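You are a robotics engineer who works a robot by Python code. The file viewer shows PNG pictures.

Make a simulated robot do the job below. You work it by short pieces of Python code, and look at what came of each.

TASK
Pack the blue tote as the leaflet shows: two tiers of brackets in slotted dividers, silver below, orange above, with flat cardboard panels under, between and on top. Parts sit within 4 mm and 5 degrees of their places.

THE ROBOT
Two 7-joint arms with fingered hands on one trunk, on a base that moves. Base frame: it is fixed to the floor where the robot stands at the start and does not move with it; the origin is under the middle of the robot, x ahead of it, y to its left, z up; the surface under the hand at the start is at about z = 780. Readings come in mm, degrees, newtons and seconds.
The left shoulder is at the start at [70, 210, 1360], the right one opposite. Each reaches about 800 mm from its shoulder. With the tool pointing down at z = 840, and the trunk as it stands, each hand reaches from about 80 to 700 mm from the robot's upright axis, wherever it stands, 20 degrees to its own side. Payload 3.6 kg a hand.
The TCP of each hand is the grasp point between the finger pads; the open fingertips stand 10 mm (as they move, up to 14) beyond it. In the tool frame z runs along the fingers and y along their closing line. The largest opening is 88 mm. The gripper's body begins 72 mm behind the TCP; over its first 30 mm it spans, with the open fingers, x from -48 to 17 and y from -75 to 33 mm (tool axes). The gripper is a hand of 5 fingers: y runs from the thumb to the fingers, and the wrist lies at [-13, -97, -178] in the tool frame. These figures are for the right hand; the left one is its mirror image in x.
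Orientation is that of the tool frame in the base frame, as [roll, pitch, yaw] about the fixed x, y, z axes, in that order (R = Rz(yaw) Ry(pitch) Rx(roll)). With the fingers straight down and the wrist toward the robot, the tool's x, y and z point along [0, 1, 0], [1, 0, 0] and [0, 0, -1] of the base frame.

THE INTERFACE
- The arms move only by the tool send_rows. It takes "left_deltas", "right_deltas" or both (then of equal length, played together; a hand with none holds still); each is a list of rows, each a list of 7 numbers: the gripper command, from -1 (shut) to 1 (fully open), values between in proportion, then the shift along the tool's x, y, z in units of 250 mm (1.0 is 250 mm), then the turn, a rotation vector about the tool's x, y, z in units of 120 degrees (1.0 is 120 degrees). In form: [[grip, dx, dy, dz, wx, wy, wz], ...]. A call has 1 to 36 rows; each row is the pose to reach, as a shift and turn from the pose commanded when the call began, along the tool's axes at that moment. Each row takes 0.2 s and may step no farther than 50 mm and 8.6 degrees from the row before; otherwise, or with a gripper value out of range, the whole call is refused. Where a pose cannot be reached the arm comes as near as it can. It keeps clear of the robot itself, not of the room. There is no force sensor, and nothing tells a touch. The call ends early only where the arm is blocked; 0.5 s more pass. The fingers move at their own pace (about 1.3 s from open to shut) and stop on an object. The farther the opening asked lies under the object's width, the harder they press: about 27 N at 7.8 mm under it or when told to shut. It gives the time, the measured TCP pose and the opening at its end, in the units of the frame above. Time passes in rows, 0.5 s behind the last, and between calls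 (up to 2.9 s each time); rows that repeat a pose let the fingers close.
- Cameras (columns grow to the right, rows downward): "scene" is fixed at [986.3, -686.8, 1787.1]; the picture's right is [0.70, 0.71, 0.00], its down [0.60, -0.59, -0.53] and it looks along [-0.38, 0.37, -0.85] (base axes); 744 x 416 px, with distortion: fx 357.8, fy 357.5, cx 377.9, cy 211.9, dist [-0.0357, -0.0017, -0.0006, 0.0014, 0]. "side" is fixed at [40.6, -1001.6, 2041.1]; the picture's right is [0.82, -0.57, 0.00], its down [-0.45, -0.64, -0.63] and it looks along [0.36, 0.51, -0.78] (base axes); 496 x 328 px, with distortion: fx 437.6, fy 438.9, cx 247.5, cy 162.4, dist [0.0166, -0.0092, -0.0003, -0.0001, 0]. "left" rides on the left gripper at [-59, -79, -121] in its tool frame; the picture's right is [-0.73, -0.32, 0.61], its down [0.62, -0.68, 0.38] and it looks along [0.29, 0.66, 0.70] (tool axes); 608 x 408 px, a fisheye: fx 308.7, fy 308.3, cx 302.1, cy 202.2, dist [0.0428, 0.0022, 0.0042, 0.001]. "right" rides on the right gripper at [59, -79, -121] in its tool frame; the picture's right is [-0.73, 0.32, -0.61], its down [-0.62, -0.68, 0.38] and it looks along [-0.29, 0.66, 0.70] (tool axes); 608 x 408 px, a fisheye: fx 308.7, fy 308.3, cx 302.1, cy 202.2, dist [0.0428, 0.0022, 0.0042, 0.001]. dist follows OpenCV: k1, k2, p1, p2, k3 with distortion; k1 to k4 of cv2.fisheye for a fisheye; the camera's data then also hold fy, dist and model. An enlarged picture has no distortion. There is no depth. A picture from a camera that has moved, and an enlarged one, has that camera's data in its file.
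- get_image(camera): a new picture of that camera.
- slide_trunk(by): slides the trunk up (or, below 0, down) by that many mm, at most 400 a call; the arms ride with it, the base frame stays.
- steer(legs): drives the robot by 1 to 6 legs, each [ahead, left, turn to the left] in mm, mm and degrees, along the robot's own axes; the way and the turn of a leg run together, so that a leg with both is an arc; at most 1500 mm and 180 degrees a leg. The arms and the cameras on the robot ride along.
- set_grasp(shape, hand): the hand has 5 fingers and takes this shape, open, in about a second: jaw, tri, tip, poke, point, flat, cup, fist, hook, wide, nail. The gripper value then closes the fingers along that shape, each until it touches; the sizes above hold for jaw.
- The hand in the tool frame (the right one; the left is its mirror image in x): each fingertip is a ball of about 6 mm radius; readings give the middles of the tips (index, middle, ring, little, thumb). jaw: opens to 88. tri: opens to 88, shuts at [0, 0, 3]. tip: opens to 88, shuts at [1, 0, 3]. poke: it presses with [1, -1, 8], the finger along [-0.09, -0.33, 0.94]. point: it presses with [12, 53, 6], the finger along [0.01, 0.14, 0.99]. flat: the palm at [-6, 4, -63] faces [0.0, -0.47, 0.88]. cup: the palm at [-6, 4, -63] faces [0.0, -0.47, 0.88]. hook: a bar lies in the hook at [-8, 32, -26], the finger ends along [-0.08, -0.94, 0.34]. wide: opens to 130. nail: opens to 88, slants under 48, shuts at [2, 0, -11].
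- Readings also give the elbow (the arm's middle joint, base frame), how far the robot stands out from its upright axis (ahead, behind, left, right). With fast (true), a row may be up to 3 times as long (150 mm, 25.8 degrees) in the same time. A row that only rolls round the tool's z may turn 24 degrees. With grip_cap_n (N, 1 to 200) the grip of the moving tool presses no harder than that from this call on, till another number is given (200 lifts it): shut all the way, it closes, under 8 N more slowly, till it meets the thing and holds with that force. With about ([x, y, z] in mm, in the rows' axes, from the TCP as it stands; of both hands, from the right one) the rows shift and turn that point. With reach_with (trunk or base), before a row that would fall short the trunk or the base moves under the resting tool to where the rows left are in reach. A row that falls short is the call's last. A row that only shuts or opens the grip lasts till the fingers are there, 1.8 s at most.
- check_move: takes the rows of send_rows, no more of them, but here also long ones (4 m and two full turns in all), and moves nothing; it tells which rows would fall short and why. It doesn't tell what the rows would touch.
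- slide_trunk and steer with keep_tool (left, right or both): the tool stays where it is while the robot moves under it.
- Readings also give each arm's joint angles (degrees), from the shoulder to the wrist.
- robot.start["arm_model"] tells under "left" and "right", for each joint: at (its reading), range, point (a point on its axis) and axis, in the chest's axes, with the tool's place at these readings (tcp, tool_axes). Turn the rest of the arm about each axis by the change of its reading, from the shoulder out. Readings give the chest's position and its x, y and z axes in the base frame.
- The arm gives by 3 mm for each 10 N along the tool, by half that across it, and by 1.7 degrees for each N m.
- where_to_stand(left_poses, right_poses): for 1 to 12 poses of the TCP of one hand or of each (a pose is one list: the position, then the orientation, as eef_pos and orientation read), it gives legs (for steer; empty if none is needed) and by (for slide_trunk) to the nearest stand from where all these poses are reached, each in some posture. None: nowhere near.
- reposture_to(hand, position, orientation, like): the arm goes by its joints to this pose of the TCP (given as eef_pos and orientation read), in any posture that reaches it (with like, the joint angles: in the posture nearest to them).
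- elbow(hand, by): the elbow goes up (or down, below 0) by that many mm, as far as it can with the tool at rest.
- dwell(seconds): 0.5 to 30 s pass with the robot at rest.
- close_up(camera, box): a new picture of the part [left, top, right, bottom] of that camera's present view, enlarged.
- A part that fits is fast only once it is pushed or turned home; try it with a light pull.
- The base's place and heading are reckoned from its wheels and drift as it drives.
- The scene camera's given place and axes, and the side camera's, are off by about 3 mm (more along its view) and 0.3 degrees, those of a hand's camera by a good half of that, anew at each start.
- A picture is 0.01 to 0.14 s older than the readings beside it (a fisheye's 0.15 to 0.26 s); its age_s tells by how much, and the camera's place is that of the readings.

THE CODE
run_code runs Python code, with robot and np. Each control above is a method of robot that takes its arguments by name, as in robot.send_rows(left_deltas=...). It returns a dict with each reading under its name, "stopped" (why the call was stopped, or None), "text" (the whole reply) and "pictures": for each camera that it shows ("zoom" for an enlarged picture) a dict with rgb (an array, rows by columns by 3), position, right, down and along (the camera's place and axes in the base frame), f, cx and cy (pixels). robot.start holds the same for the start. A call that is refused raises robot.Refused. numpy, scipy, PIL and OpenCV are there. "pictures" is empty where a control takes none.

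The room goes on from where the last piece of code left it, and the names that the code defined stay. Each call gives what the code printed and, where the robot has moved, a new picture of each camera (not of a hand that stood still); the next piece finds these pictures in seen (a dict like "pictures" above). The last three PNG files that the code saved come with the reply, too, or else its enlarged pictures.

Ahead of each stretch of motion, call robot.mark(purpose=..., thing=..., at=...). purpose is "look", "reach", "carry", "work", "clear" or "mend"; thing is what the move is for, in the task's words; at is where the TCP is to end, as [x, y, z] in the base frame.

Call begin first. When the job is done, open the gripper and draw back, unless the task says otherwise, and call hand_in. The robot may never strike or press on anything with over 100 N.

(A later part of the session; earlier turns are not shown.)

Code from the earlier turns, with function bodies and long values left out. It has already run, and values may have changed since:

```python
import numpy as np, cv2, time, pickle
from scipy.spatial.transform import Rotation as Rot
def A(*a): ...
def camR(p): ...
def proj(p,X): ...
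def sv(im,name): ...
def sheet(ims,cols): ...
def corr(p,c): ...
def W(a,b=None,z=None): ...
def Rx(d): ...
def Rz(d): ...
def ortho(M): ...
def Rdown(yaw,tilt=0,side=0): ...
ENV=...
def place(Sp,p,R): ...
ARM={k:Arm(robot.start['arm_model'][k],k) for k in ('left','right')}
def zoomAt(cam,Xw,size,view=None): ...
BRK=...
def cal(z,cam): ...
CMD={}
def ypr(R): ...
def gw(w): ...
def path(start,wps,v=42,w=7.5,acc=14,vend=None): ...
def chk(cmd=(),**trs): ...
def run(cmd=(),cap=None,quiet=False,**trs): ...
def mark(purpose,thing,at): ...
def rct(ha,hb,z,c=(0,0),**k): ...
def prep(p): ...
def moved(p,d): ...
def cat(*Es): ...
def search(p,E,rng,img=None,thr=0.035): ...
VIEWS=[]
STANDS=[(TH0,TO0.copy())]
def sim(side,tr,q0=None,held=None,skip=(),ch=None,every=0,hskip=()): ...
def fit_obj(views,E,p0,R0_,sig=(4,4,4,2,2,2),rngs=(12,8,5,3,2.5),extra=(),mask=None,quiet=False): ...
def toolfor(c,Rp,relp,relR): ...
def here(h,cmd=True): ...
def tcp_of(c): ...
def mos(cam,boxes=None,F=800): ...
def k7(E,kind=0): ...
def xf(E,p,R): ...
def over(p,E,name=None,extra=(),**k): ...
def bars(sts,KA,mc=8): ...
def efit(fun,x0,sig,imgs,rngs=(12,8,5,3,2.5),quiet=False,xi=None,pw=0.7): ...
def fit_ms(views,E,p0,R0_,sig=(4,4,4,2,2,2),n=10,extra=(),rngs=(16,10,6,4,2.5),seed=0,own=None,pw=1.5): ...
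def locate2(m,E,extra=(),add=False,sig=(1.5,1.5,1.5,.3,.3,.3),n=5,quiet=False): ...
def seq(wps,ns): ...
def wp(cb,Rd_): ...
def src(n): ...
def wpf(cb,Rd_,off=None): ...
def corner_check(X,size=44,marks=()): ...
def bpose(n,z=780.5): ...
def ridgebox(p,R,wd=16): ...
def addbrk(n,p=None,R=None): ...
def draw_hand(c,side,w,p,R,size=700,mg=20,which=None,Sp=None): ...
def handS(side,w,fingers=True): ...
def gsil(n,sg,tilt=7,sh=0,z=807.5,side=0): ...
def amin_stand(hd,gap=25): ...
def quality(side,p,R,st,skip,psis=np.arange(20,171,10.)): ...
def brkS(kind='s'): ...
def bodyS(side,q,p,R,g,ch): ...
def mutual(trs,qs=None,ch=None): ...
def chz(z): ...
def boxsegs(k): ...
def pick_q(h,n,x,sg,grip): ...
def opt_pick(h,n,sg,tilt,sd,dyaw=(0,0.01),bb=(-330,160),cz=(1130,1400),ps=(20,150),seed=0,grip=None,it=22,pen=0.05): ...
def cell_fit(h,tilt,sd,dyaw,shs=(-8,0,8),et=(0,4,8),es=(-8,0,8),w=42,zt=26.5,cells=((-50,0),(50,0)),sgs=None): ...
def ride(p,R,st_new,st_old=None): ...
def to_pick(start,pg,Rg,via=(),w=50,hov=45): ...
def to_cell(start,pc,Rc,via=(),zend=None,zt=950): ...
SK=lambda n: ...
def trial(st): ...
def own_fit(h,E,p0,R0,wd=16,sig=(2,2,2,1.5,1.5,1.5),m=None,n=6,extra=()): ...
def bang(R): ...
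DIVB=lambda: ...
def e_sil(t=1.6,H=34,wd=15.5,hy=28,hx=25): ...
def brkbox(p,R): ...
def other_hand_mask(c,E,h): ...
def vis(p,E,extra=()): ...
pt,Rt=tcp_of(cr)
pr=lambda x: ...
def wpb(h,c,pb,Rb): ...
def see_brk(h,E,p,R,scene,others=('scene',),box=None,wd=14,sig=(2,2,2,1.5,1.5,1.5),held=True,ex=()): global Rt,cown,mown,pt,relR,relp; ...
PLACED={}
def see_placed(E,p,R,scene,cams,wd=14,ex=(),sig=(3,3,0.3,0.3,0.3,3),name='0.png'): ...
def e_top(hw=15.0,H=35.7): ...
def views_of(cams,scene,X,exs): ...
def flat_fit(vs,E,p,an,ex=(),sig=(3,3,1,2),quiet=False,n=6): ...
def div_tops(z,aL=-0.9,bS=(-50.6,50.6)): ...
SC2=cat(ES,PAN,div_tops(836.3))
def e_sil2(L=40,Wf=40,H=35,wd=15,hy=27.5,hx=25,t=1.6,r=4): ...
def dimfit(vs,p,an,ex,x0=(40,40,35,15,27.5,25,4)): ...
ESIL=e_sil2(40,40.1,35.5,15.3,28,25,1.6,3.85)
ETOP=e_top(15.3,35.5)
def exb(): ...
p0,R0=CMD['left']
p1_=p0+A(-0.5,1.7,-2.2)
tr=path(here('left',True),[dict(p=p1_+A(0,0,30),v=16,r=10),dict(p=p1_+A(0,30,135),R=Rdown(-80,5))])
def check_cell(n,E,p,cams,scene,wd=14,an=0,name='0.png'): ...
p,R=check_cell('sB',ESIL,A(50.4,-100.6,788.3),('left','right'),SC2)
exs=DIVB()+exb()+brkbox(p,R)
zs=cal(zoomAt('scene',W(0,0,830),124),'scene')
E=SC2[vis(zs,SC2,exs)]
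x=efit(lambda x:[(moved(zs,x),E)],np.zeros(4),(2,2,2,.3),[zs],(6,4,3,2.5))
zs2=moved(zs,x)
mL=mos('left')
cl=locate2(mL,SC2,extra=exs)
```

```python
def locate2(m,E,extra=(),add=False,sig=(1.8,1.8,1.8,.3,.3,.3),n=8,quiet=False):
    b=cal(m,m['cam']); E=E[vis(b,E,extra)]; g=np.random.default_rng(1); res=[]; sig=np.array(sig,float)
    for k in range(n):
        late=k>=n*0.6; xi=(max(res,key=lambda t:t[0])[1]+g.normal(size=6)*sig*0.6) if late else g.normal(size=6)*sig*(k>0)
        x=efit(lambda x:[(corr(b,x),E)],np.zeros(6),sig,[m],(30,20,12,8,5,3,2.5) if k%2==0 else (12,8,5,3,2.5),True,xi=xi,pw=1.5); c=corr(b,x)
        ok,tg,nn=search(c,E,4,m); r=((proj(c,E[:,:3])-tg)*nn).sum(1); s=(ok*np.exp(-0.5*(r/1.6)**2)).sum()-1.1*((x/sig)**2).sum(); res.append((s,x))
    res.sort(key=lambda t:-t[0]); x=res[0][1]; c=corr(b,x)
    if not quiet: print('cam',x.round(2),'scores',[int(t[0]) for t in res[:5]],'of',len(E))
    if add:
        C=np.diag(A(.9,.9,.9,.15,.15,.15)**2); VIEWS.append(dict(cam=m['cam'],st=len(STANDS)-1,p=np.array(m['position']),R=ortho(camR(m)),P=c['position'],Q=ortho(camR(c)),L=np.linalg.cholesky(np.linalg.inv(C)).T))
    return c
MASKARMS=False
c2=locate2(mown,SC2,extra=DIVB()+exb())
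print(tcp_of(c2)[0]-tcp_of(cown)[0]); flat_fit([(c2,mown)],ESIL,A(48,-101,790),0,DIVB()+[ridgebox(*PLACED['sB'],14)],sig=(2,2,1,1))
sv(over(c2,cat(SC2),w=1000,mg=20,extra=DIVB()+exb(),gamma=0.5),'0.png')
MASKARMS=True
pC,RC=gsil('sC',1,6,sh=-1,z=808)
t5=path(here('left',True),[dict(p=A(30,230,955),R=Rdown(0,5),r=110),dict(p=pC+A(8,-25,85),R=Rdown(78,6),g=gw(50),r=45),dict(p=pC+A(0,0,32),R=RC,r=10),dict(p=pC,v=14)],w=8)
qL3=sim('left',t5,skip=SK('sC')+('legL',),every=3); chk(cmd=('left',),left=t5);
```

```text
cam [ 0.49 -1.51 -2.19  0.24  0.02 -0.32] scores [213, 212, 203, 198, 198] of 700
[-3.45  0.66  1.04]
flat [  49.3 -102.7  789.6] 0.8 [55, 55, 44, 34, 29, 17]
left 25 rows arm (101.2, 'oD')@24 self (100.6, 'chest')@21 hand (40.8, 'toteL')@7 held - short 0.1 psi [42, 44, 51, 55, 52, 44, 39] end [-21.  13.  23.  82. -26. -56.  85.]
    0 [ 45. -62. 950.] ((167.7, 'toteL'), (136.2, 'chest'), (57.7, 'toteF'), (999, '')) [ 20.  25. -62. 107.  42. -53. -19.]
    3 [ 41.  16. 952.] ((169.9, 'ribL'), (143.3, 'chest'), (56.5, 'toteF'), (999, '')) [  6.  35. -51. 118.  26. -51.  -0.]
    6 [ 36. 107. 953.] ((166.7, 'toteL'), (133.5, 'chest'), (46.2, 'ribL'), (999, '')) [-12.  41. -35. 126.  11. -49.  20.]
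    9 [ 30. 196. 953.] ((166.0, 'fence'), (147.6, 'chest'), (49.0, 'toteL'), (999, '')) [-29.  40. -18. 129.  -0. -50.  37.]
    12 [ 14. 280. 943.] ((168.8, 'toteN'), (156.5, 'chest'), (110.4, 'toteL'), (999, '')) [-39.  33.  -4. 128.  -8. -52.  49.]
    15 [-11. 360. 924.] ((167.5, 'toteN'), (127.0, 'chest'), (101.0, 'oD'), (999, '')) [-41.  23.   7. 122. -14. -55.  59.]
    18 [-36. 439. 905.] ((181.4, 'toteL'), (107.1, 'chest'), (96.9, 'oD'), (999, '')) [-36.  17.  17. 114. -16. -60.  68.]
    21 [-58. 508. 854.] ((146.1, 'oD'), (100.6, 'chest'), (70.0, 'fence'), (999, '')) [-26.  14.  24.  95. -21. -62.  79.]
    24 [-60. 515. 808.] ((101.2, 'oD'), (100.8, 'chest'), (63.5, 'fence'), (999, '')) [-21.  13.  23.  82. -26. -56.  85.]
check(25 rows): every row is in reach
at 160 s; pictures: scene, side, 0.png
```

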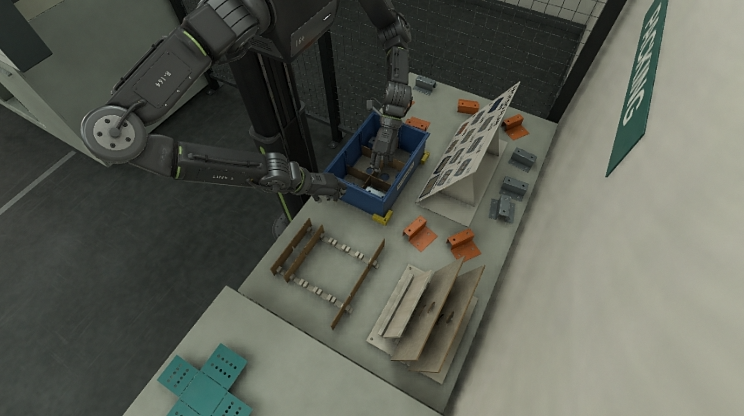

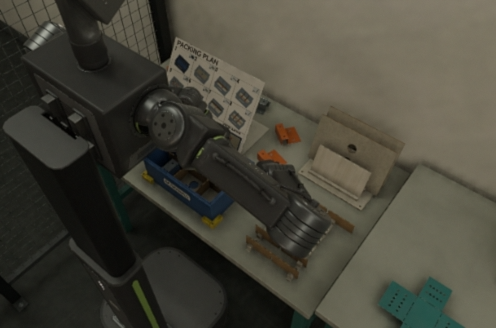

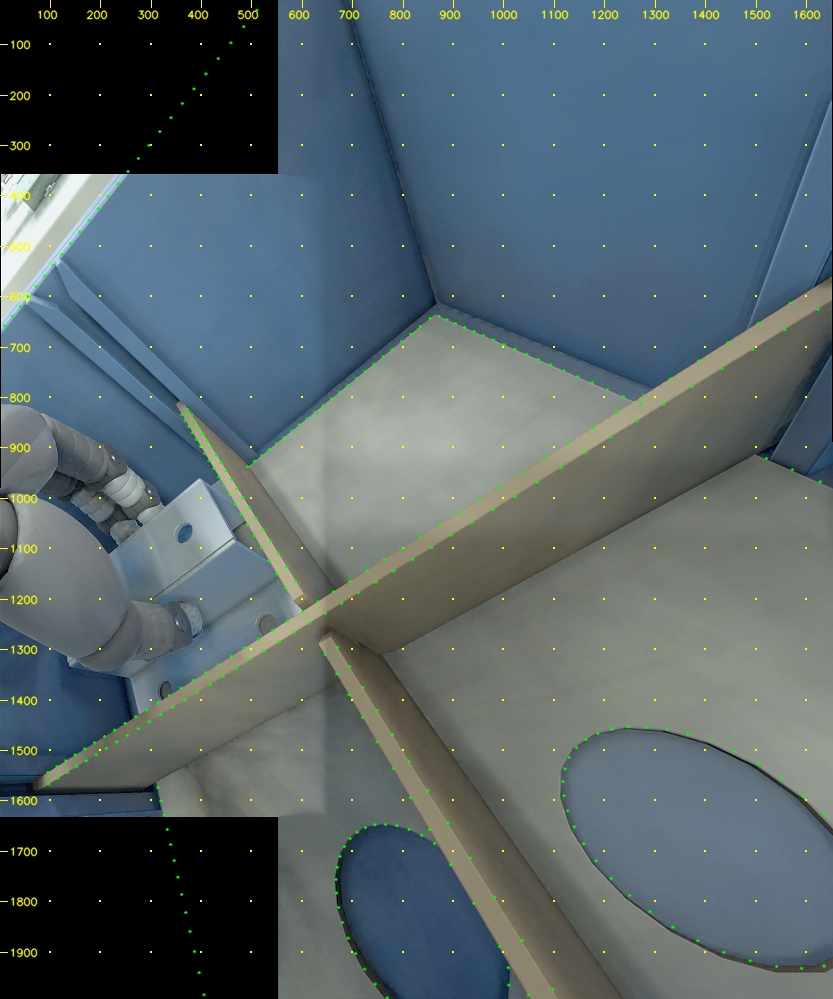

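```python
mark('reach','silver bracket',pC)
r=run(cmd=('left',),left=t5)
mL,cl,p,R,relp,relR=own_fit('left',ESIL,*bpose('sC'),wd=15,sig=(3,3,2,1,1,2))
print(p.round(1),bang(R).round(1),'TCP in bracket',(-relR.T@relp).round(1),ypr(relR.T).round(1))
sv(over(cl,xf(ESIL,p,R),w=700,mg=60,extra=[ridgebox(p,R,14)]),'0.png')
```

```text
t 165.4 stopped None stand [-297.6  -16.3    0.3 1393.8]
  left [-60.6 514.  807.3] [87.9  5.9 -0.1] w 49.3 q [-21.  13.  23.  82. -26. -55.  85.] psi 40
   err [-0.7 -1.1 -0.7] [-0.1  -0.1  -0.07]
scores [50, 45, 43, 42, 41, 29] fit [ 0.79  4.17 -5.05 -0.43  1.53  3.65] sd [0.08 0.12 0.14 0.31 0.15 0.12] n [85] inl 0.73 med 0.52
[-58.  519.2 775.5] [ 1.6 -0.4 -1.5] TCP in bracket [-2.9 -4.3 32.5] [86.5  6.5 -1.5]
at 165 s; pictures: scene, left, side, 0.png
```

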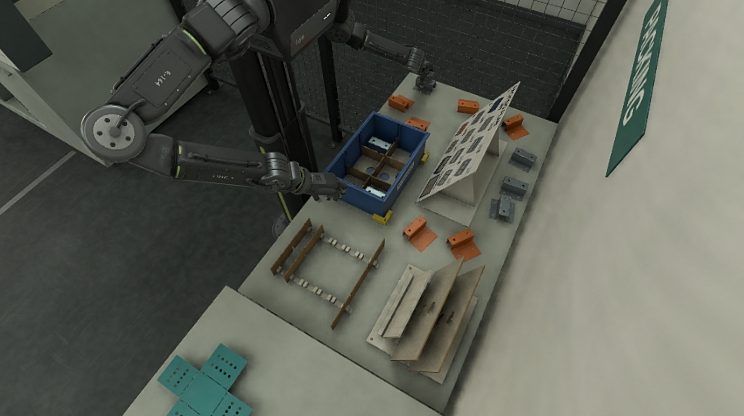

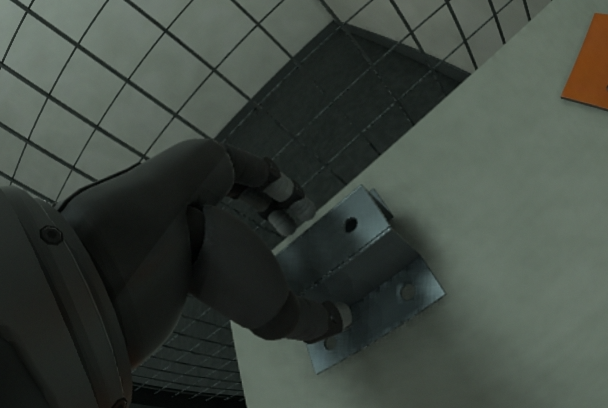

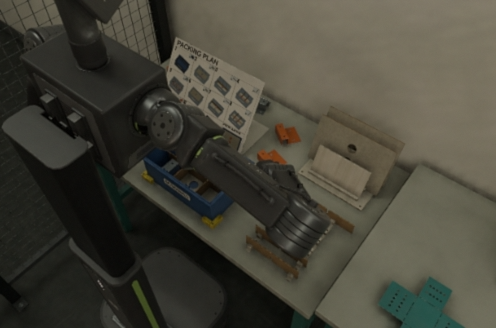

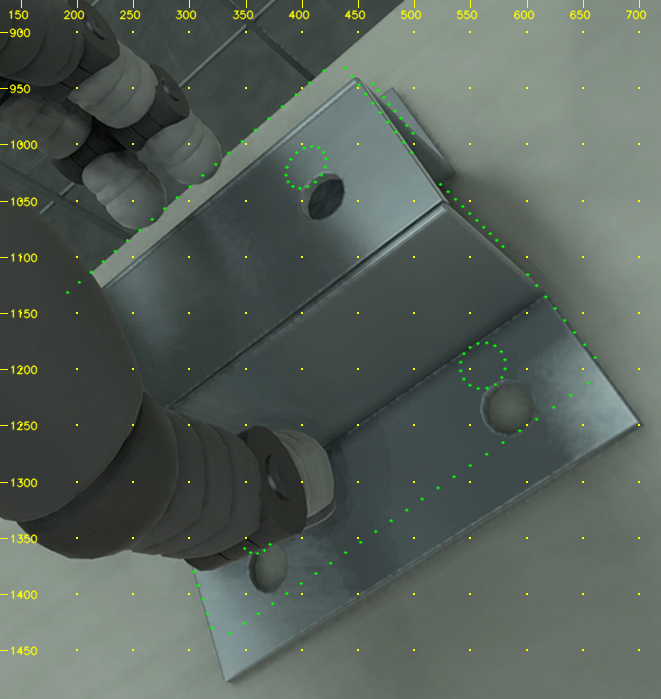

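```python
def own_fit(h,E,p0,R0,wd=16,sig=(2,2,1.5,1.5,1.5,1.5),m=None,n=10,extra=(),boxes=None):
    m=m or mos(h); c=cal(m,h); ex=(boxes or [ridgebox(p0,R0,wd-1)])+list(extra)
    p,R=fit_ms([(c,m)],E,p0,R0,sig=sig,n=n,extra=ex,rngs=(30,20,14,9,6,4,2.5),pw=1.5); pt,Rt=tcp_of(c)
    return m,c,p,R,Rt.T@(p-pt),Rt.T@R
mL,cl,p,R,relp,relR=own_fit('left',ESIL,*bpose('sC'),wd=15,sig=(3,3,1,0.7,0.7,2),m=mL)
print(p.round(1),bang(R).round(1),'TCP in bracket',(-relR.T@relp).round(1),ypr(relR.T).round(1))
sv(over(cl,xf(ESIL,p,R),w=700,mg=60,extra=[ridgebox(p,R,14)]),'0.png')
```

```text
scores [45, 27, 24, 23, 22, 17] fit [ 2.29  2.22 -2.66  0.22 -0.12  1.19] sd [0.07 0.12 0.17 0.27 0.11 0.1 ] n [97] inl 0.60 med 0.65
[-56.5 517.2 777.8] [-0.8  0.2  0.1] TCP in bracket [-3.3 -2.  30.2] [88.8  5.8  0.1]
at 165 s; pictures: 0.png
```

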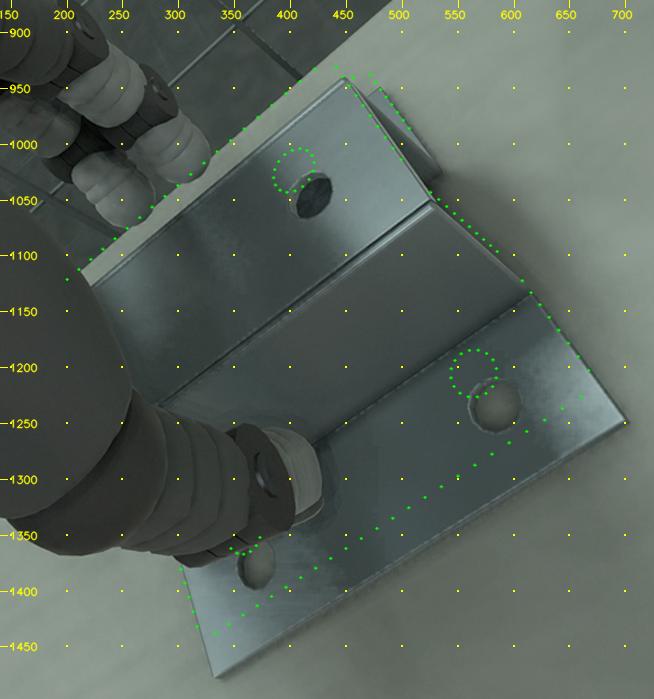

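```python
def edge_img(m,s):
    k='_e%g'%s
    if k not in m:
        g=prep(m); gx=[cv2.Sobel(c,cv2.CV_32F,1,0,ksize=3)/8 for c in g]; gy=[cv2.Sobel(c,cv2.CV_32F,0,1,ksize=3)/8 for c in g]
        a=sum(x*x-y*y for x,y in zip(gx,gy))/3; b=sum(2*x*y for x,y in zip(gx,gy))/3; mag=np.sqrt(np.hypot(a,b)); wgt=np.tanh(mag/0.06)**2/(mag**2+1e-9)*m['_ok']
        m[k]=(cv2.GaussianBlur(a*wgt,(0,0),s),cv2.GaussianBlur(b*wgt,(0,0),s))
    return m[k]
def pose_score(vs,E,Ps,Rs,ex,s):
    sc=np.zeros(len(Ps)); pm,Rm=Ps.mean(0),ortho(Rs.mean(0))
    for c,m in vs:
        e=E[vis(c,xf(E,pm,Rm),ex)]
        if len(e)<4: continue
        Xw=np.einsum('nij,kj->nki',Rs,e[:,:3])+Ps[:,None]; Tw=np.einsum('nij,kj->nki',Rs,e[:,3:6]); uv=proj(c,Xw); t=proj(c,Xw+0.2*Tw)-uv; t/=np.linalg.norm(t,axis=2,keepdims=True)+1e-9
        a,b=edge_img(m,s); H,Wd=a.shape; u=uv[...,0].round().clip(0,Wd-1).astype(int); v=uv[...,1].round().clip(0,H-1).astype(int)
        sc+=((t[...,1]**2-t[...,0]**2)*a[v,u]-2*t[...,0]*t[...,1]*b[v,u]).sum(1)
    return sc
def grid_fit(vs,E,p0,R0,ex,rng=(7,7,2,4),sig=(1,1,1,1,1,1),top=4):
    G=np.array([[x,y,z,a] for x in np.arange(-rng[0],rng[0]+.1,0.8) for y in np.arange(-rng[1],rng[1]+.1,0.8) for z in (-rng[2],0,rng[2]) for a in np.arange(-rng[3],rng[3]+.1,1.33)])
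    Ps=p0+G[:,:3]@R0.T; Rs=R0@Rot.from_rotvec(np.radians(np.c_[np.zeros((len(G),2)),G[:,3]])).as_matrix(); sc=pose_score(vs,E,Ps,Rs,ex,2.5); res=[]
    for k in range(top):
        i=sc.argmax(); sc[np.linalg.norm(G[:,:2]-G[i,:2],axis=1)<1.3]=-1e9
        p,R=fit_obj(vs,E,Ps[i],Rs[i],sig=sig,rngs=(6,4,3,2.5),extra=ex,quiet=True); res.append((pose_score(vs,E,p[None],R[None],ex,1.2)[0],p,R))
    res.sort(key=lambda t:-t[0]); print('grid',[int(t[0]) for t in res]); return res[0][1:]
def own_fit(h,E,p0,R0,wd=16,m=None,extra=(),boxes=None,rng=(7,7,2,4),**k):
    m=m or mos(h); c=cal(m,h); ex=(boxes or [ridgebox(p0,R0,wd-1)])+list(extra); p,R=grid_fit([(c,m)],E,p0,R0,ex,rng); pt,Rt=tcp_of(c); rp,rR=Rt.T@(p-pt),Rt.T@R
    print(p.round(1),bang(R).round(1),'TCP in bracket',(-rR.T@rp).round(1),ypr(rR.T).round(1)); sv(over(c,xf(E,p,R),w=700,mg=60,extra=ex),'0.png')
    return m,c,p,R,rp,rR
mL,cl,p,R,relp,relR=own_fit('left',ESIL,*bpose('sC'),wd=15,m=mL)
```

```text
grid [97, 94, 82, 67]
[-56.4 510.9 778.3] [-0.5  0.7 -0.4] TCP in bracket [-3.7  4.6 29.7] [88.5  5.3 -0.4]
at 165 s; pictures: 0.png
```

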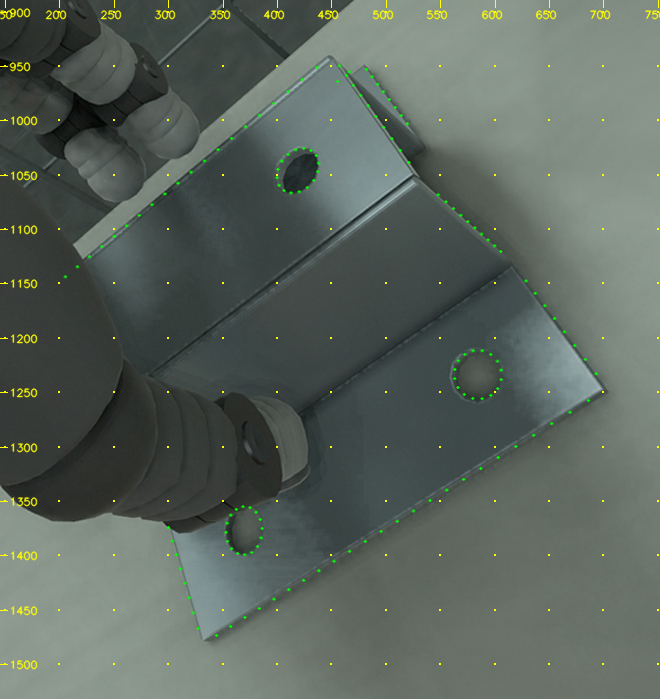

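```python
p0,R0=CMD['left']; p0=p0+A(4.5,-2.6,-1.3); R0=Rz(1.5)@R0
r=run(cmd=('left',),left=[(p0,R0,gw(46)),(p0,R0,-1)],cap=10)
mL,cl,p,R,relp,relR=own_fit('left',ESIL,p,R,wd=15,rng=(4,4,1.5,2.7))
for k in ('sC','sCf'): ENV.pop(k)
HELD=place(brkS(),relp,relR)
ph,Rh=toolfor(A(-49,-98,849),Rx(-0.5)@Rz(180),relp,relR); print(ph,ypr(Rh))
t6=path(here('left',True),[dict(p=p0+A(0,0,30),v=16,r=12),dict(p=p0+A(15,-80,140),R=Rdown(62,5),r=70),dict(p=A(0,200,960),R=Rdown(-10,5),r=100),dict(p=A(ph[0],ph[1]+2,958),R=Rh,r=34),dict(p=ph,v=24)],w=8)
qL2=sim('left',t6,held=HELD,hskip=('table','legL'),skip=('legL',),every=3); mutual({'right':[here('right')],'left':t6})
```

```text
t 168.0 stopped None stand [-297.6  -16.3    0.3 1393. ]
  left [-56.  512.5 806.7] [89.3  6.  -0.1] w 26.4 q [-19.  13.  23.  81. -27. -56.  86.] psi 38
   err [-0.6 -0.1  0. ] [-0.   -0.1  -0.17]
grid [98, 97, 88, 87]
[-55.7 510.3 779.3] [-1.9  0.1 -0. ] TCP in bracket [ 0.2  2.3 27.4] [91.4  5.9 -0. ]
[ -49.24 -100.1   876.39] [-88.62   6.38  -0.04]
left 28 rows arm (103.7, 'rib3')@27 self (98.0, 'chest')@2 hand (16.4, 'toteR')@27 held (5.1, 'rib4')@25 short 0.1 psi [37, 46, 56, 59, 51, 37, 34] end [ 14.  21. -72.  98.  40. -42. -29.]
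    0 [-55. 513. 820.] ((112.2, 'oD'), (99.5, 'chest'), (29.0, 'table'), (60.5, 'oDf')) [-20.  13.  23.  84. -26. -59.  84.]
    3 [-48. 473. 891.] ((182.2, 'oD'), (99.2, 'chest'), (100.0, 'table'), (83.7, 'oDf')) [-31.  14.  21. 107. -18. -64.  73.]
    6 [-35. 401. 948.] ((199.9, 'toteN'), (114.5, 'chest'), (131.2, 'oD'), (105.9, 'oD')) [-42.  19.  16. 126. -11. -62.  62.]
    9 [-21. 324. 953.] ((186.5, 'toteL'), (136.7, 'chest'), (133.2, 'oD'), (110.4, 'oD')) [-46.  26.   6. 130. -10. -54.  53.]
    12 [ -8. 246. 957.] ((179.4, 'fence'), (151.1, 'chest'), (87.3, 'toteL'), (51.9, 'toteL')) [-43.  36.  -6. 133.  -6. -49.  43.]
    15 [ -7. 163. 960.] ((157.1, 'fence'), (126.5, 'chest'), (48.6, 'toteL'), (29.7, 'toteL')) [-32.  43. -22. 133.   0. -46.  31.]
    18 [-21.  74. 959.] ((166.2, 'fence'), (103.8, 'chest'), (81.3, 'ribL'), (36.1, 'toteL')) [-16.  43. -41. 131.  10. -47.  14.]
    21 [-36. -17. 959.] ((175.5, 'toteN'), (102.5, 'chest'), (71.7, 'rib4'), (32.3, 'toteN')) [  2.  35. -57. 125.  23. -52.  -5.]
    24 [-49. -98. 935.] ((150.1, 'toteL'), (131.9, 'chest'), (47.1, 'toteN'), (8.2, 'rib4')) [ 15.  23. -70. 110.  37. -52. -23.]
    27 [ -49. -100.  876.] ((103.7, 'rib3'), (125.5, 'chest'), (16.4, 'toteR'), (5.3, 'rib4')) [ 14.  21. -72.  98.  40. -42. -29.]
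arms apart 127 @24 [310, 310, 310, 310, 310, 310, 287, 199, 126, 137]
at 168 s; pictures: scene, left, side, 0.png
```

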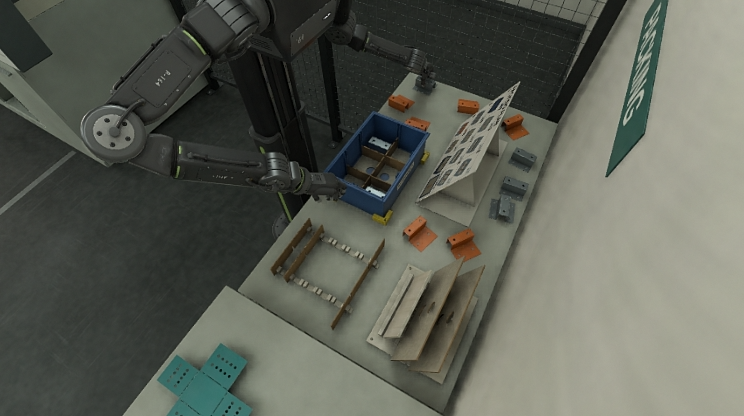

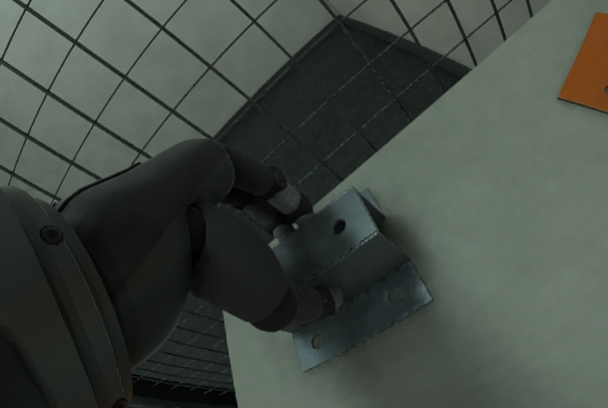

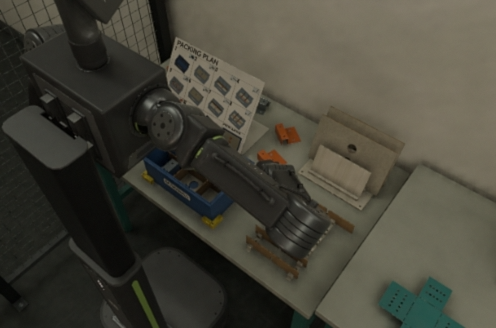

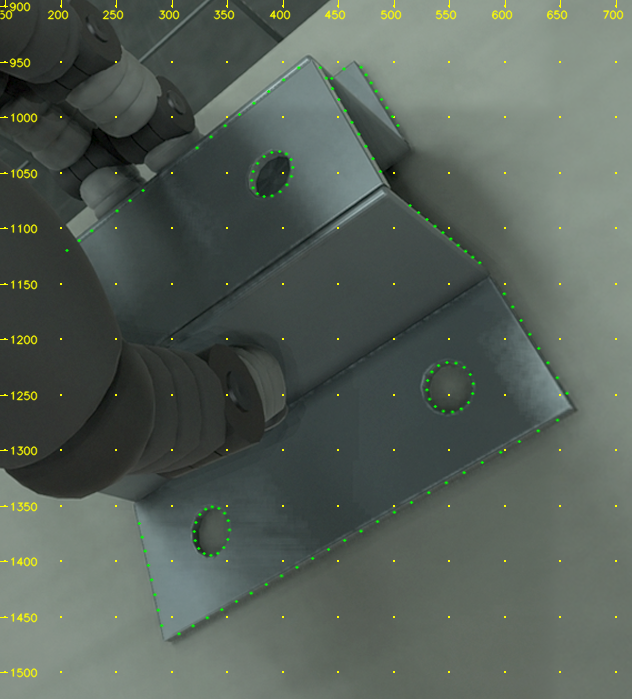

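```python
relR=relR@Rz(180)
mark('carry','silver bracket',A(-50,-103,816))
r=run(cmd=('left',),left=t6)
def see_brk(h,E,p,R,scene,others=(),wd=14,sig=(1,1,1,1,1.5,1),rng=(2.4,2.4,1,1.4),boxes=None,fix=False):
    global cown,mown,relp,relR,pt,Rt
    bb=(boxes or brkbox); exs=DIVB()+bb(p,R)+exb(); mown=mos(h); cown=locate2(mown,scene,extra=exs); pt,Rt=tcp_of(cown); vs=[(cown,mown)]
    p,R=pt+Rt@relp,Rt@relR; print('by rel',p.round(1),bang(R).round(1))
    vs+=views_of(others,scene,p+A(0,0,20),exs)
    ex2=DIVB()+[ridgebox(p,R,wd) if boxes is None else bb(p,R,-2.5)[0]]+exb()
    if not fix: p,R=grid_fit(vs,E,p,R,ex2,rng,sig=sig); relp,relR=Rt.T@(p-pt),Rt.T@R
    print('true-cmd',(pt-CMD[h][0]).round(1),'bracket',p.round(1),bang(R).round(1),'TCP in it',(-relR.T@relp).round(1),ypr(relR.T).round(1))
    ims=[over(cown,cat(xf(E,p,R)[vis(cown,xf(E,p,R),ex2)],scene[vis(cown,scene,exs)]),w=1000,mg=10,gamma=0.55)]+[over(c,xf(E,p,R),w=450,mg=60,extra=ex2,gamma=0.55) for c,m in vs[1:] if vis(c,xf(E,p,R),ex2).sum()>5]
    sv(np.hstack([ims[0]]+([cv2.resize(sheet(ims[1:],1),None,fx=(k:=ims[0].shape[0]/sheet(ims[1:],1).shape[0]) if 0 else 1,fy=1)[:0,:0]] if 0 else [])),'0.png')
    if len(ims)>1: sv(sheet(ims[1:],3),'1.png')
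    return p,R
p,R=see_brk('left',ESIL,A(-49,-98,849),np.eye(3),SC2,others=('right','scene'))
```

```text
t 174.2 stopped None stand [-297.6  -16.3    0.3 1393.9]
  left [-48.9 -99.2 875.1] [-88.6   6.3   0.1] w 26.0 q [ 14.  22. -73.  98.  39. -42. -28.] psi 35
   err [ 0.3  0.9 -1.3] [ 0.08 -0.14  0.06]
cam [ 2.02  1.13 -0.6   0.02 -0.08  0.01] scores [157, 157, 157, 157, 124] of 568
by rel [-49.8 -96.5 847.7] [ 0.  -0.6  0.1]
cam [-0.9  -0.07  0.11  0.07 -0.11  0.04] scores [304, 304, 304, 304, 304] of 396
grid [175, 170, 162, 114]
true-cmd [-0.8  1.5 -1.3] bracket [-50.2 -97.3 847.4] [ 0.9 -1.4 -0.4] TCP in it [-0.1 -1.9 27.7] [-89.6   5.    0.4]
at 174 s; pictures: scene, left, side, 0.png, 1.png
```

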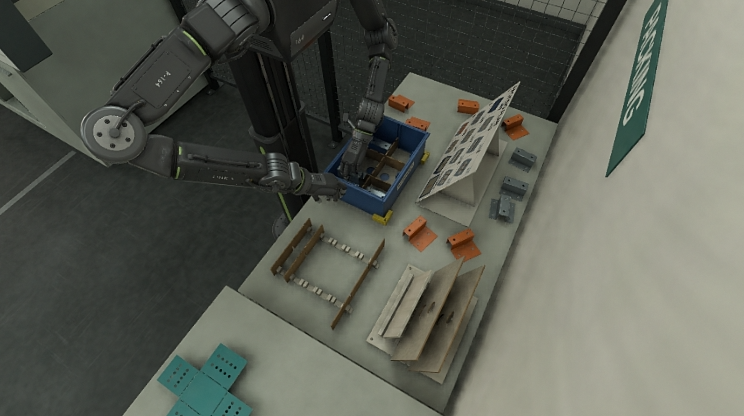

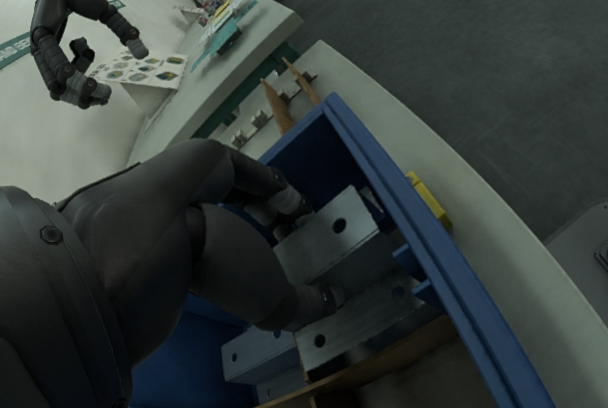

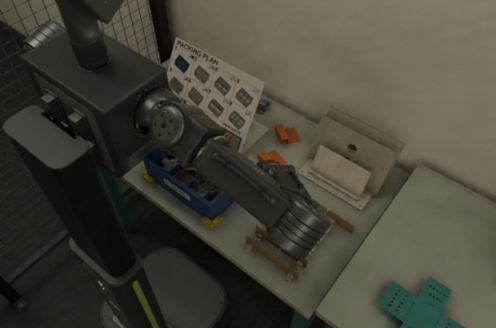

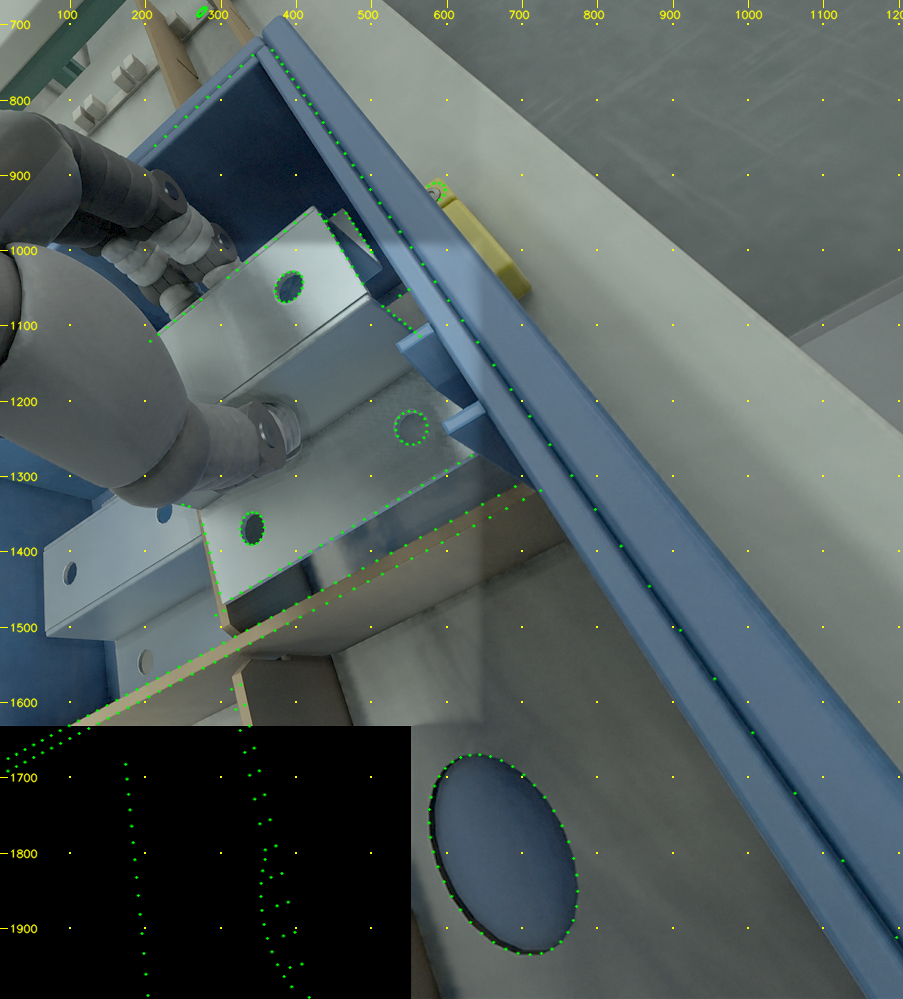

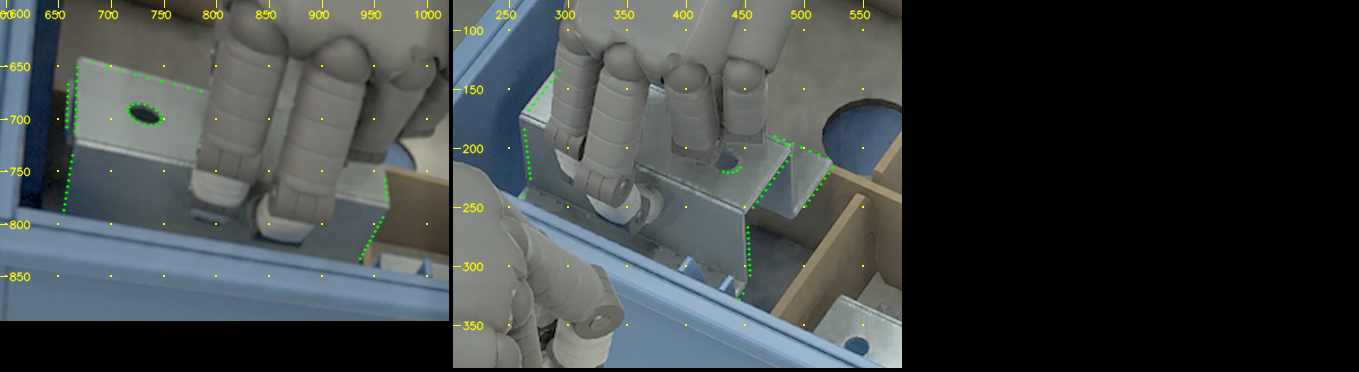

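```python
w1=wpb('left',cown,A(-50.2,-99.6,836),Rz(0.3)@Rx(-1.0)); w2=wpb('left',cown,A(-50.1,-99.4,787.6),Rz(0.3)@Rx(-1.0))
tr=path(here('left',True),[dict(p=w1[0],R=w1[1],r=5,v=12),dict(p=w2[0],R=w2[1],v=16)],acc=8)
sim('left',[(p_,R_,gw(32)) for p_,R_,g in tr],skip=('floor',))
r=run(cmd=('left',),left=tr)
p,R=see_brk('left',ESIL,A(-50.4,-100.6,788.3),np.eye(3),SC2,others=('right',),fix=True)
```

```text
left 6 rows arm (51.2, 'toteN')@5 self (113.1, 'chest')@5 hand (2.6, 'toteR')@1 held - short 0.0 psi [34, 35, 35, 35, 36, 36] end [ 15.  17. -76.  83.  45. -32. -37.]
t 175.7 stopped None stand [-297.6  -16.3    0.3 1393.9]
  left [ -48.7 -102.9  816.5] [-89.3   6.    0.3] w 26.5 q [ 15.  17. -76.  83.  45. -32. -37.] psi 37
   err [ 0.6 -0.6 -0. ] [-0.05  0.01 -0.02]
cam [ 1.28 -0.56 -2.12 -0.27 -0.12  0.3 ] scores [97, 97, 97, 97, 81] of 504
by rel [-50.3 -98.9 789.7] [ 0.3 -0.7  0.3]
cam [-0.84 -0.37  0.12  0.08 -0.14 -0.  ] scores [307, 307, 307, 307, 307] of 390
true-cmd [-1.2  1.9  0.8] bracket [-50.3 -98.9 789.7] [ 0.3 -0.7  0.3] TCP in it [-0.1 -1.9 27.7] [-89.6   5.    0.4]
at 176 s; pictures: scene, left, side, 0.png, 1.png
```

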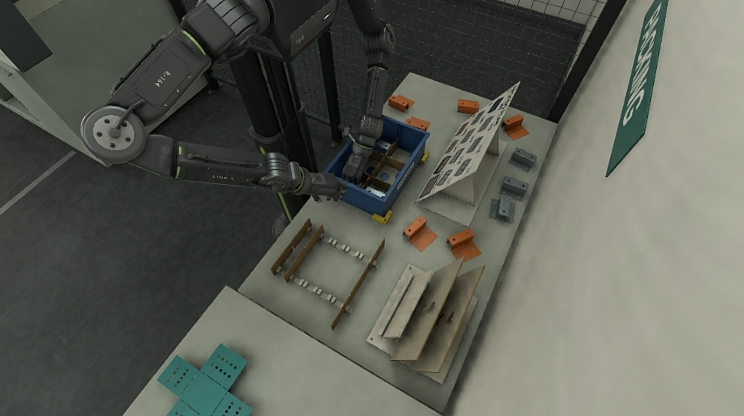

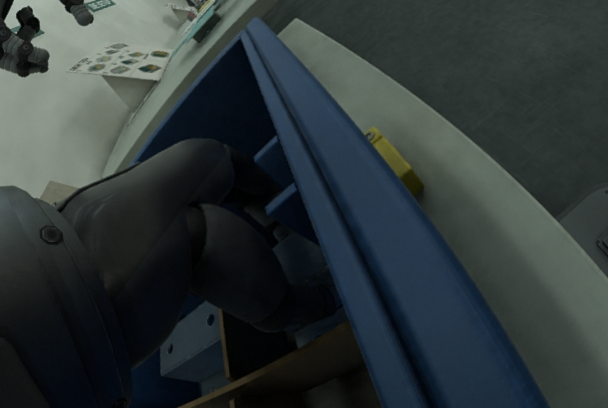

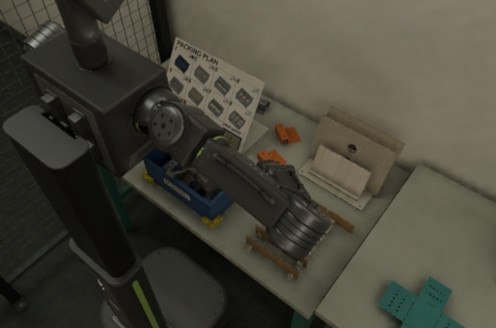

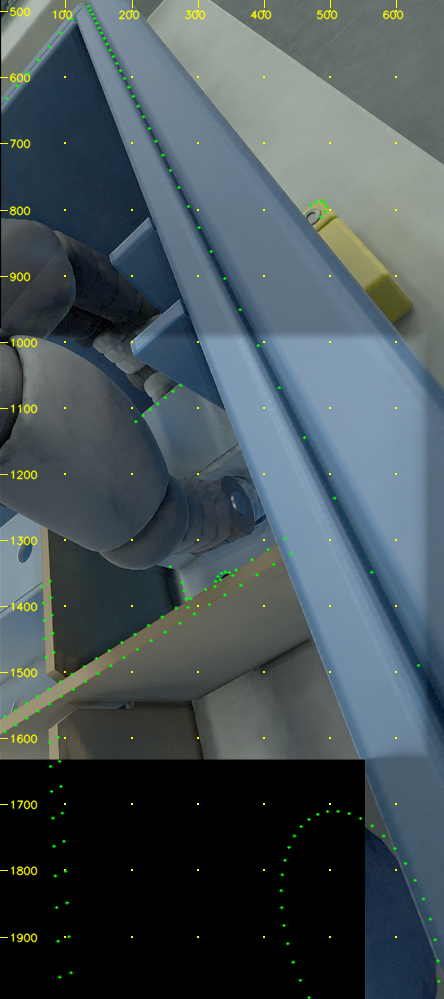

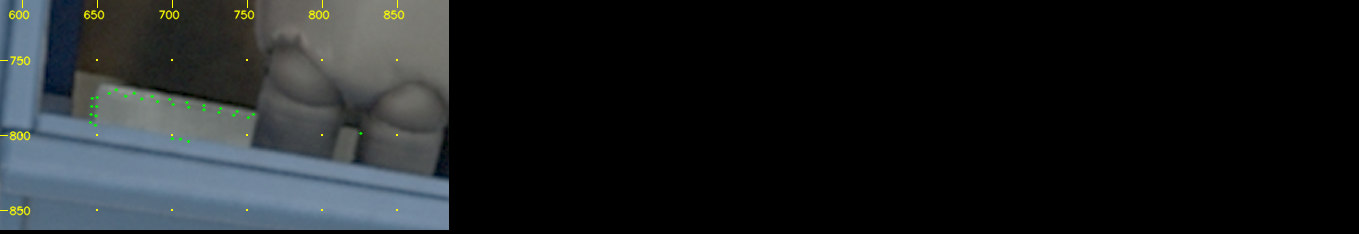

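```python
p0,R0=CMD['left']; p1_=p0+A(0,-1.6,-1.0)
r=run(cmd=('left',),left=[(p1_,R0,-1),(p1_,R0,gw(40))],quiet=True)
tr=path(here('left',True),[dict(p=p1_+A(0,0,30),v=16,r=10),dict(p=p1_+A(8,14,105),r=35),dict(p=A(40,-30,965),R=Rdown(-80,5))])
sim('left',tr,skip=('floor',))
mark('clear','silver bracket',tr[-1][0])
r=run(cmd=('left',),left=tr)
p,R=check_cell('sC',ESIL,A(-50.4,-100.6,788.3),('left','right'),SC2)
```

```text
left 8 rows arm (61.2, 'toteN')@0 self (114.8, 'chest')@0 hand (-0.8, 'toteR')@0 held - short 0.0 psi [35, 35, 35, 37, 41, 46, 48, 49] end [ 22.  32. -63. 111.  48. -52. -21.]
t 179.6 stopped None stand [-297.6  -16.3    0.3 1394.4]
  left [ 40.7 -30.9 963.9] [-79.9   5.1  -0.2] w 39.3 q [ 22.  32. -63. 112.  48. -52. -21.] psi 50
   err [ 0.7 -0.9 -1.1] [-0.13  0.18  0.13]
cam [ 2.12 -1.86  0.66  0.26  0.21  0.05] scores [528, 528, 528, 528, 528] of 843
cam [-1.42 -0.58  0.34  0.09 -0.11  0.07] scores [512, 512, 511, 511, 511] of 668
flat [-50.6 -99.6 789.2] 0.2 [158, 158, 158, 158, 123, 72]
flat [ -50.7 -100.6  789.2] 0.2 [113, 113, 112]
flat [-50.7 -99.5 789.2] 0.2 [45, 45, 45]
at 180 s; pictures: scene, left, side, 0.png
```

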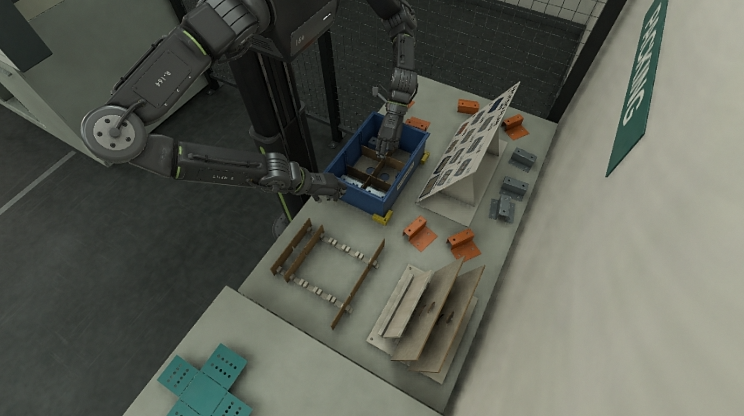

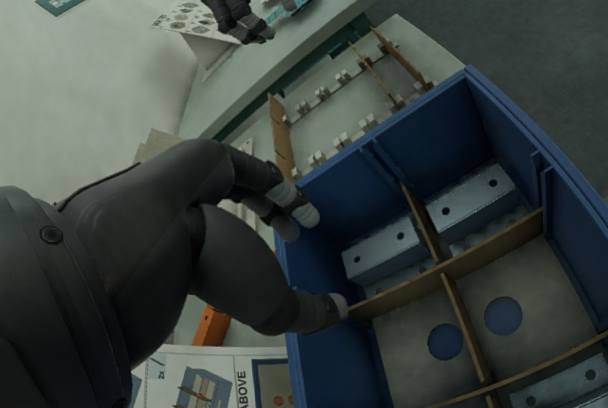

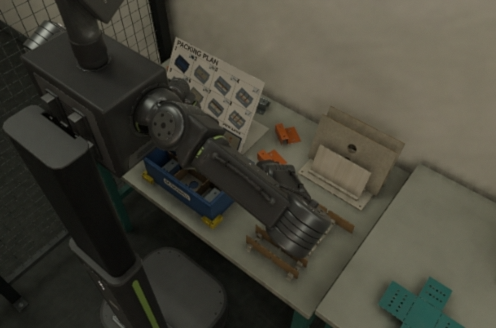

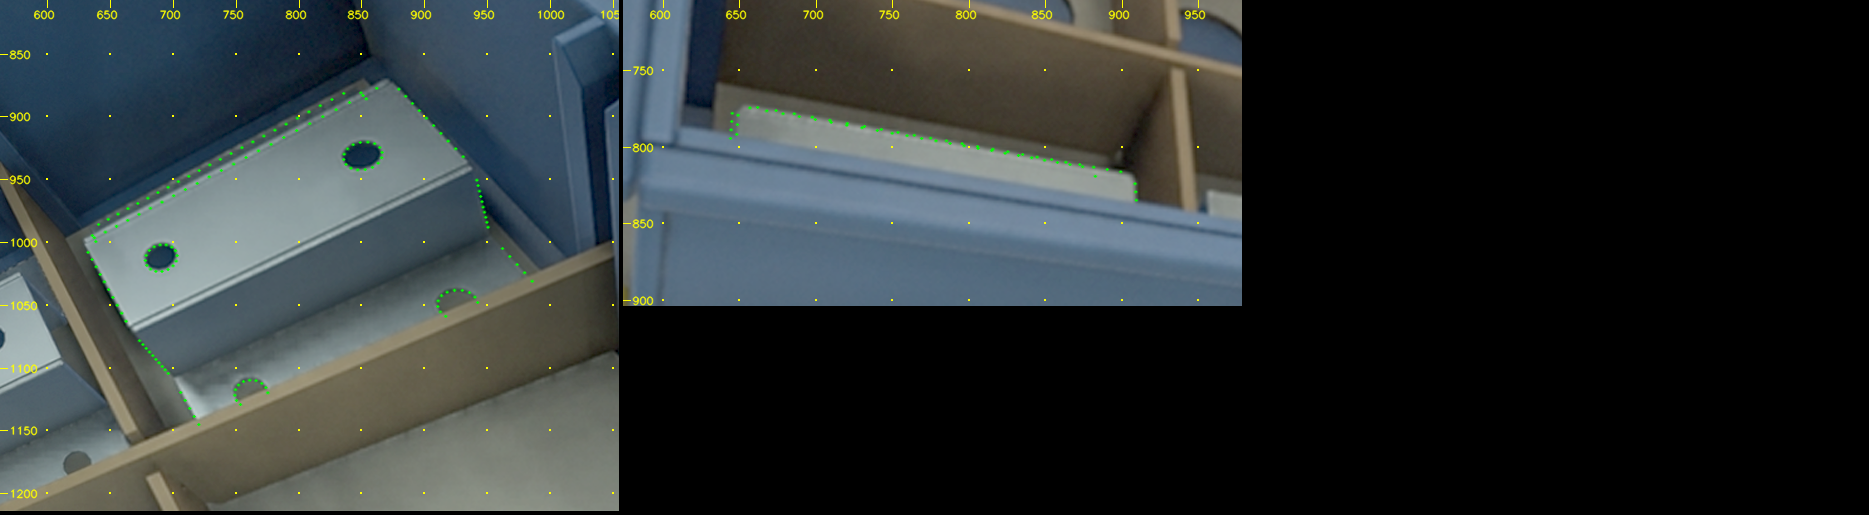

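```python
PLACED['sC']=(A(-50.6,-100,788.3),Rz(0.2)); addbrk('sC',*PLACED['sC'])
BRK['sE']=(437.2,173.0,2.8); BRK['sF']=(427.4,314.0,-5.9); BRK['sD']=(432.0,68.2,-77.4)
for n in ('sD','sE','sF'): addbrk(n)
print(ARM['left'].d4[-1],np.interp(-144,-ARM['left'].g4[::-1],ARM['left'].d4[::-1]))
KA=[('sE','left',*gsil('sE',-1,2,side=4)),('sF','left',*gsil('sF',-1,5,side=10)),('sF0','left',*gsil('sF',-1,5,side=0))]
for nm,p_,R_ in (('FL+90',A(50,100.5,816),Rdown(90,6)),('FM-90',A(45,0,816),Rdown(-90,5,6)),('NM-90',A(-50,0,816),Rdown(-90,5,0))):
    KA+=[(nm,'left',p_,R_),(' hov','left',p_+A(0,0,130),R_)]
bars([(-199,140,-41,1313),(-199,140,-41,1390),(-179,120,-30,1290),(-179,120,-30,1390)],KA)
KA=[('sE','right',*gsil('sE',1,2,side=-5)),('sF','right',*gsil('sF',1,2)),('sD','right',*gsil('sD',1,-12,side=24))]
for nm,p_,R_ in (('FL',A(46,100.5,816),Rdown(90,6,-5)),('FM',A(45,0,816),Rdown(90,4,0)),('NM',A(-55,0,822),Rdown(90,-4,16))):
    KA+=[(nm,'right',p_,R_),(' hov','right',p_+A(0,0,130),R_)]
bars([(-199,7,41,1230),(-199,7,41,1390),(-199,-60,41,1260),(-200,-143,43,1200)],KA)
```

```text
211.53753862050846 240.60563738963936
            (-199,140,-41,1313)     (-199,140,-41,1390)     (-179,120,-30,1290)     (-179,120,-30,1390)     
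l sE        ...............@oo@...  .................o@@@.  ...............@oo....  ......................  
l sF        .........@@@@@@@ooo@@.  ......................  ........@@@@@@@@ooo...  ......................  
l sF0       ......................  ......................  ..........@@@@@.......  ......................  
l FL+90     ..............@.......  .............@@.......  ..............@.......  ......................  
l  hov      ...............@@.....  ..............@@......  ...............@@@....  ..............@@......  
l FM-90     .##########@@@........  .@@#####@@@@@@@.......  .#############........  .@@#####@@@@@@........  
l  hov      ......................  .#############........  ......................  .#############........  
l NM-90     ######@@@@@@..........  ####@@@@@@@@..........  ############..........  #####@@@@@@...........  
l  hov      ......................  #############.........  ......................  ############..........  
            (-199,7,41,1230)        (-199,7,41,1390)        (-199,-60,41,1260)      (-200,-143,43,1200)     
r sE        ..............@@oo....  ......................  ...............@oo....  ......................  
r sF        ......................  ......................  ......................  ......................  
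r sD        .......@@@@@@@@@@.....  ......................  .......@@@@@@@@@@.....  .....@@@@@@@@@@@@.....  
r FL        ..@@########@@........  ..@@@###@@@@@@@.......  .##############.......  ........########......  
r  hov      ......................  ..@@#######@@@@.......  ......................  ......................  
r FM        ......................  .......@@@@@@##@@@@@@.  ...@@@@@#####@@.......  ..#############.......  
r  hov      ......................  .......@@@@@@###@@@...  ......................  ......................  
r NM        ......................  ..@@@@@####@@@@.......  @@@##########.........  ....###########.......  
r  hov      ......................  ..@@@@@#####@@........  ......................  ......................
at 180 s; pictures: none, as the robot has not moved
```

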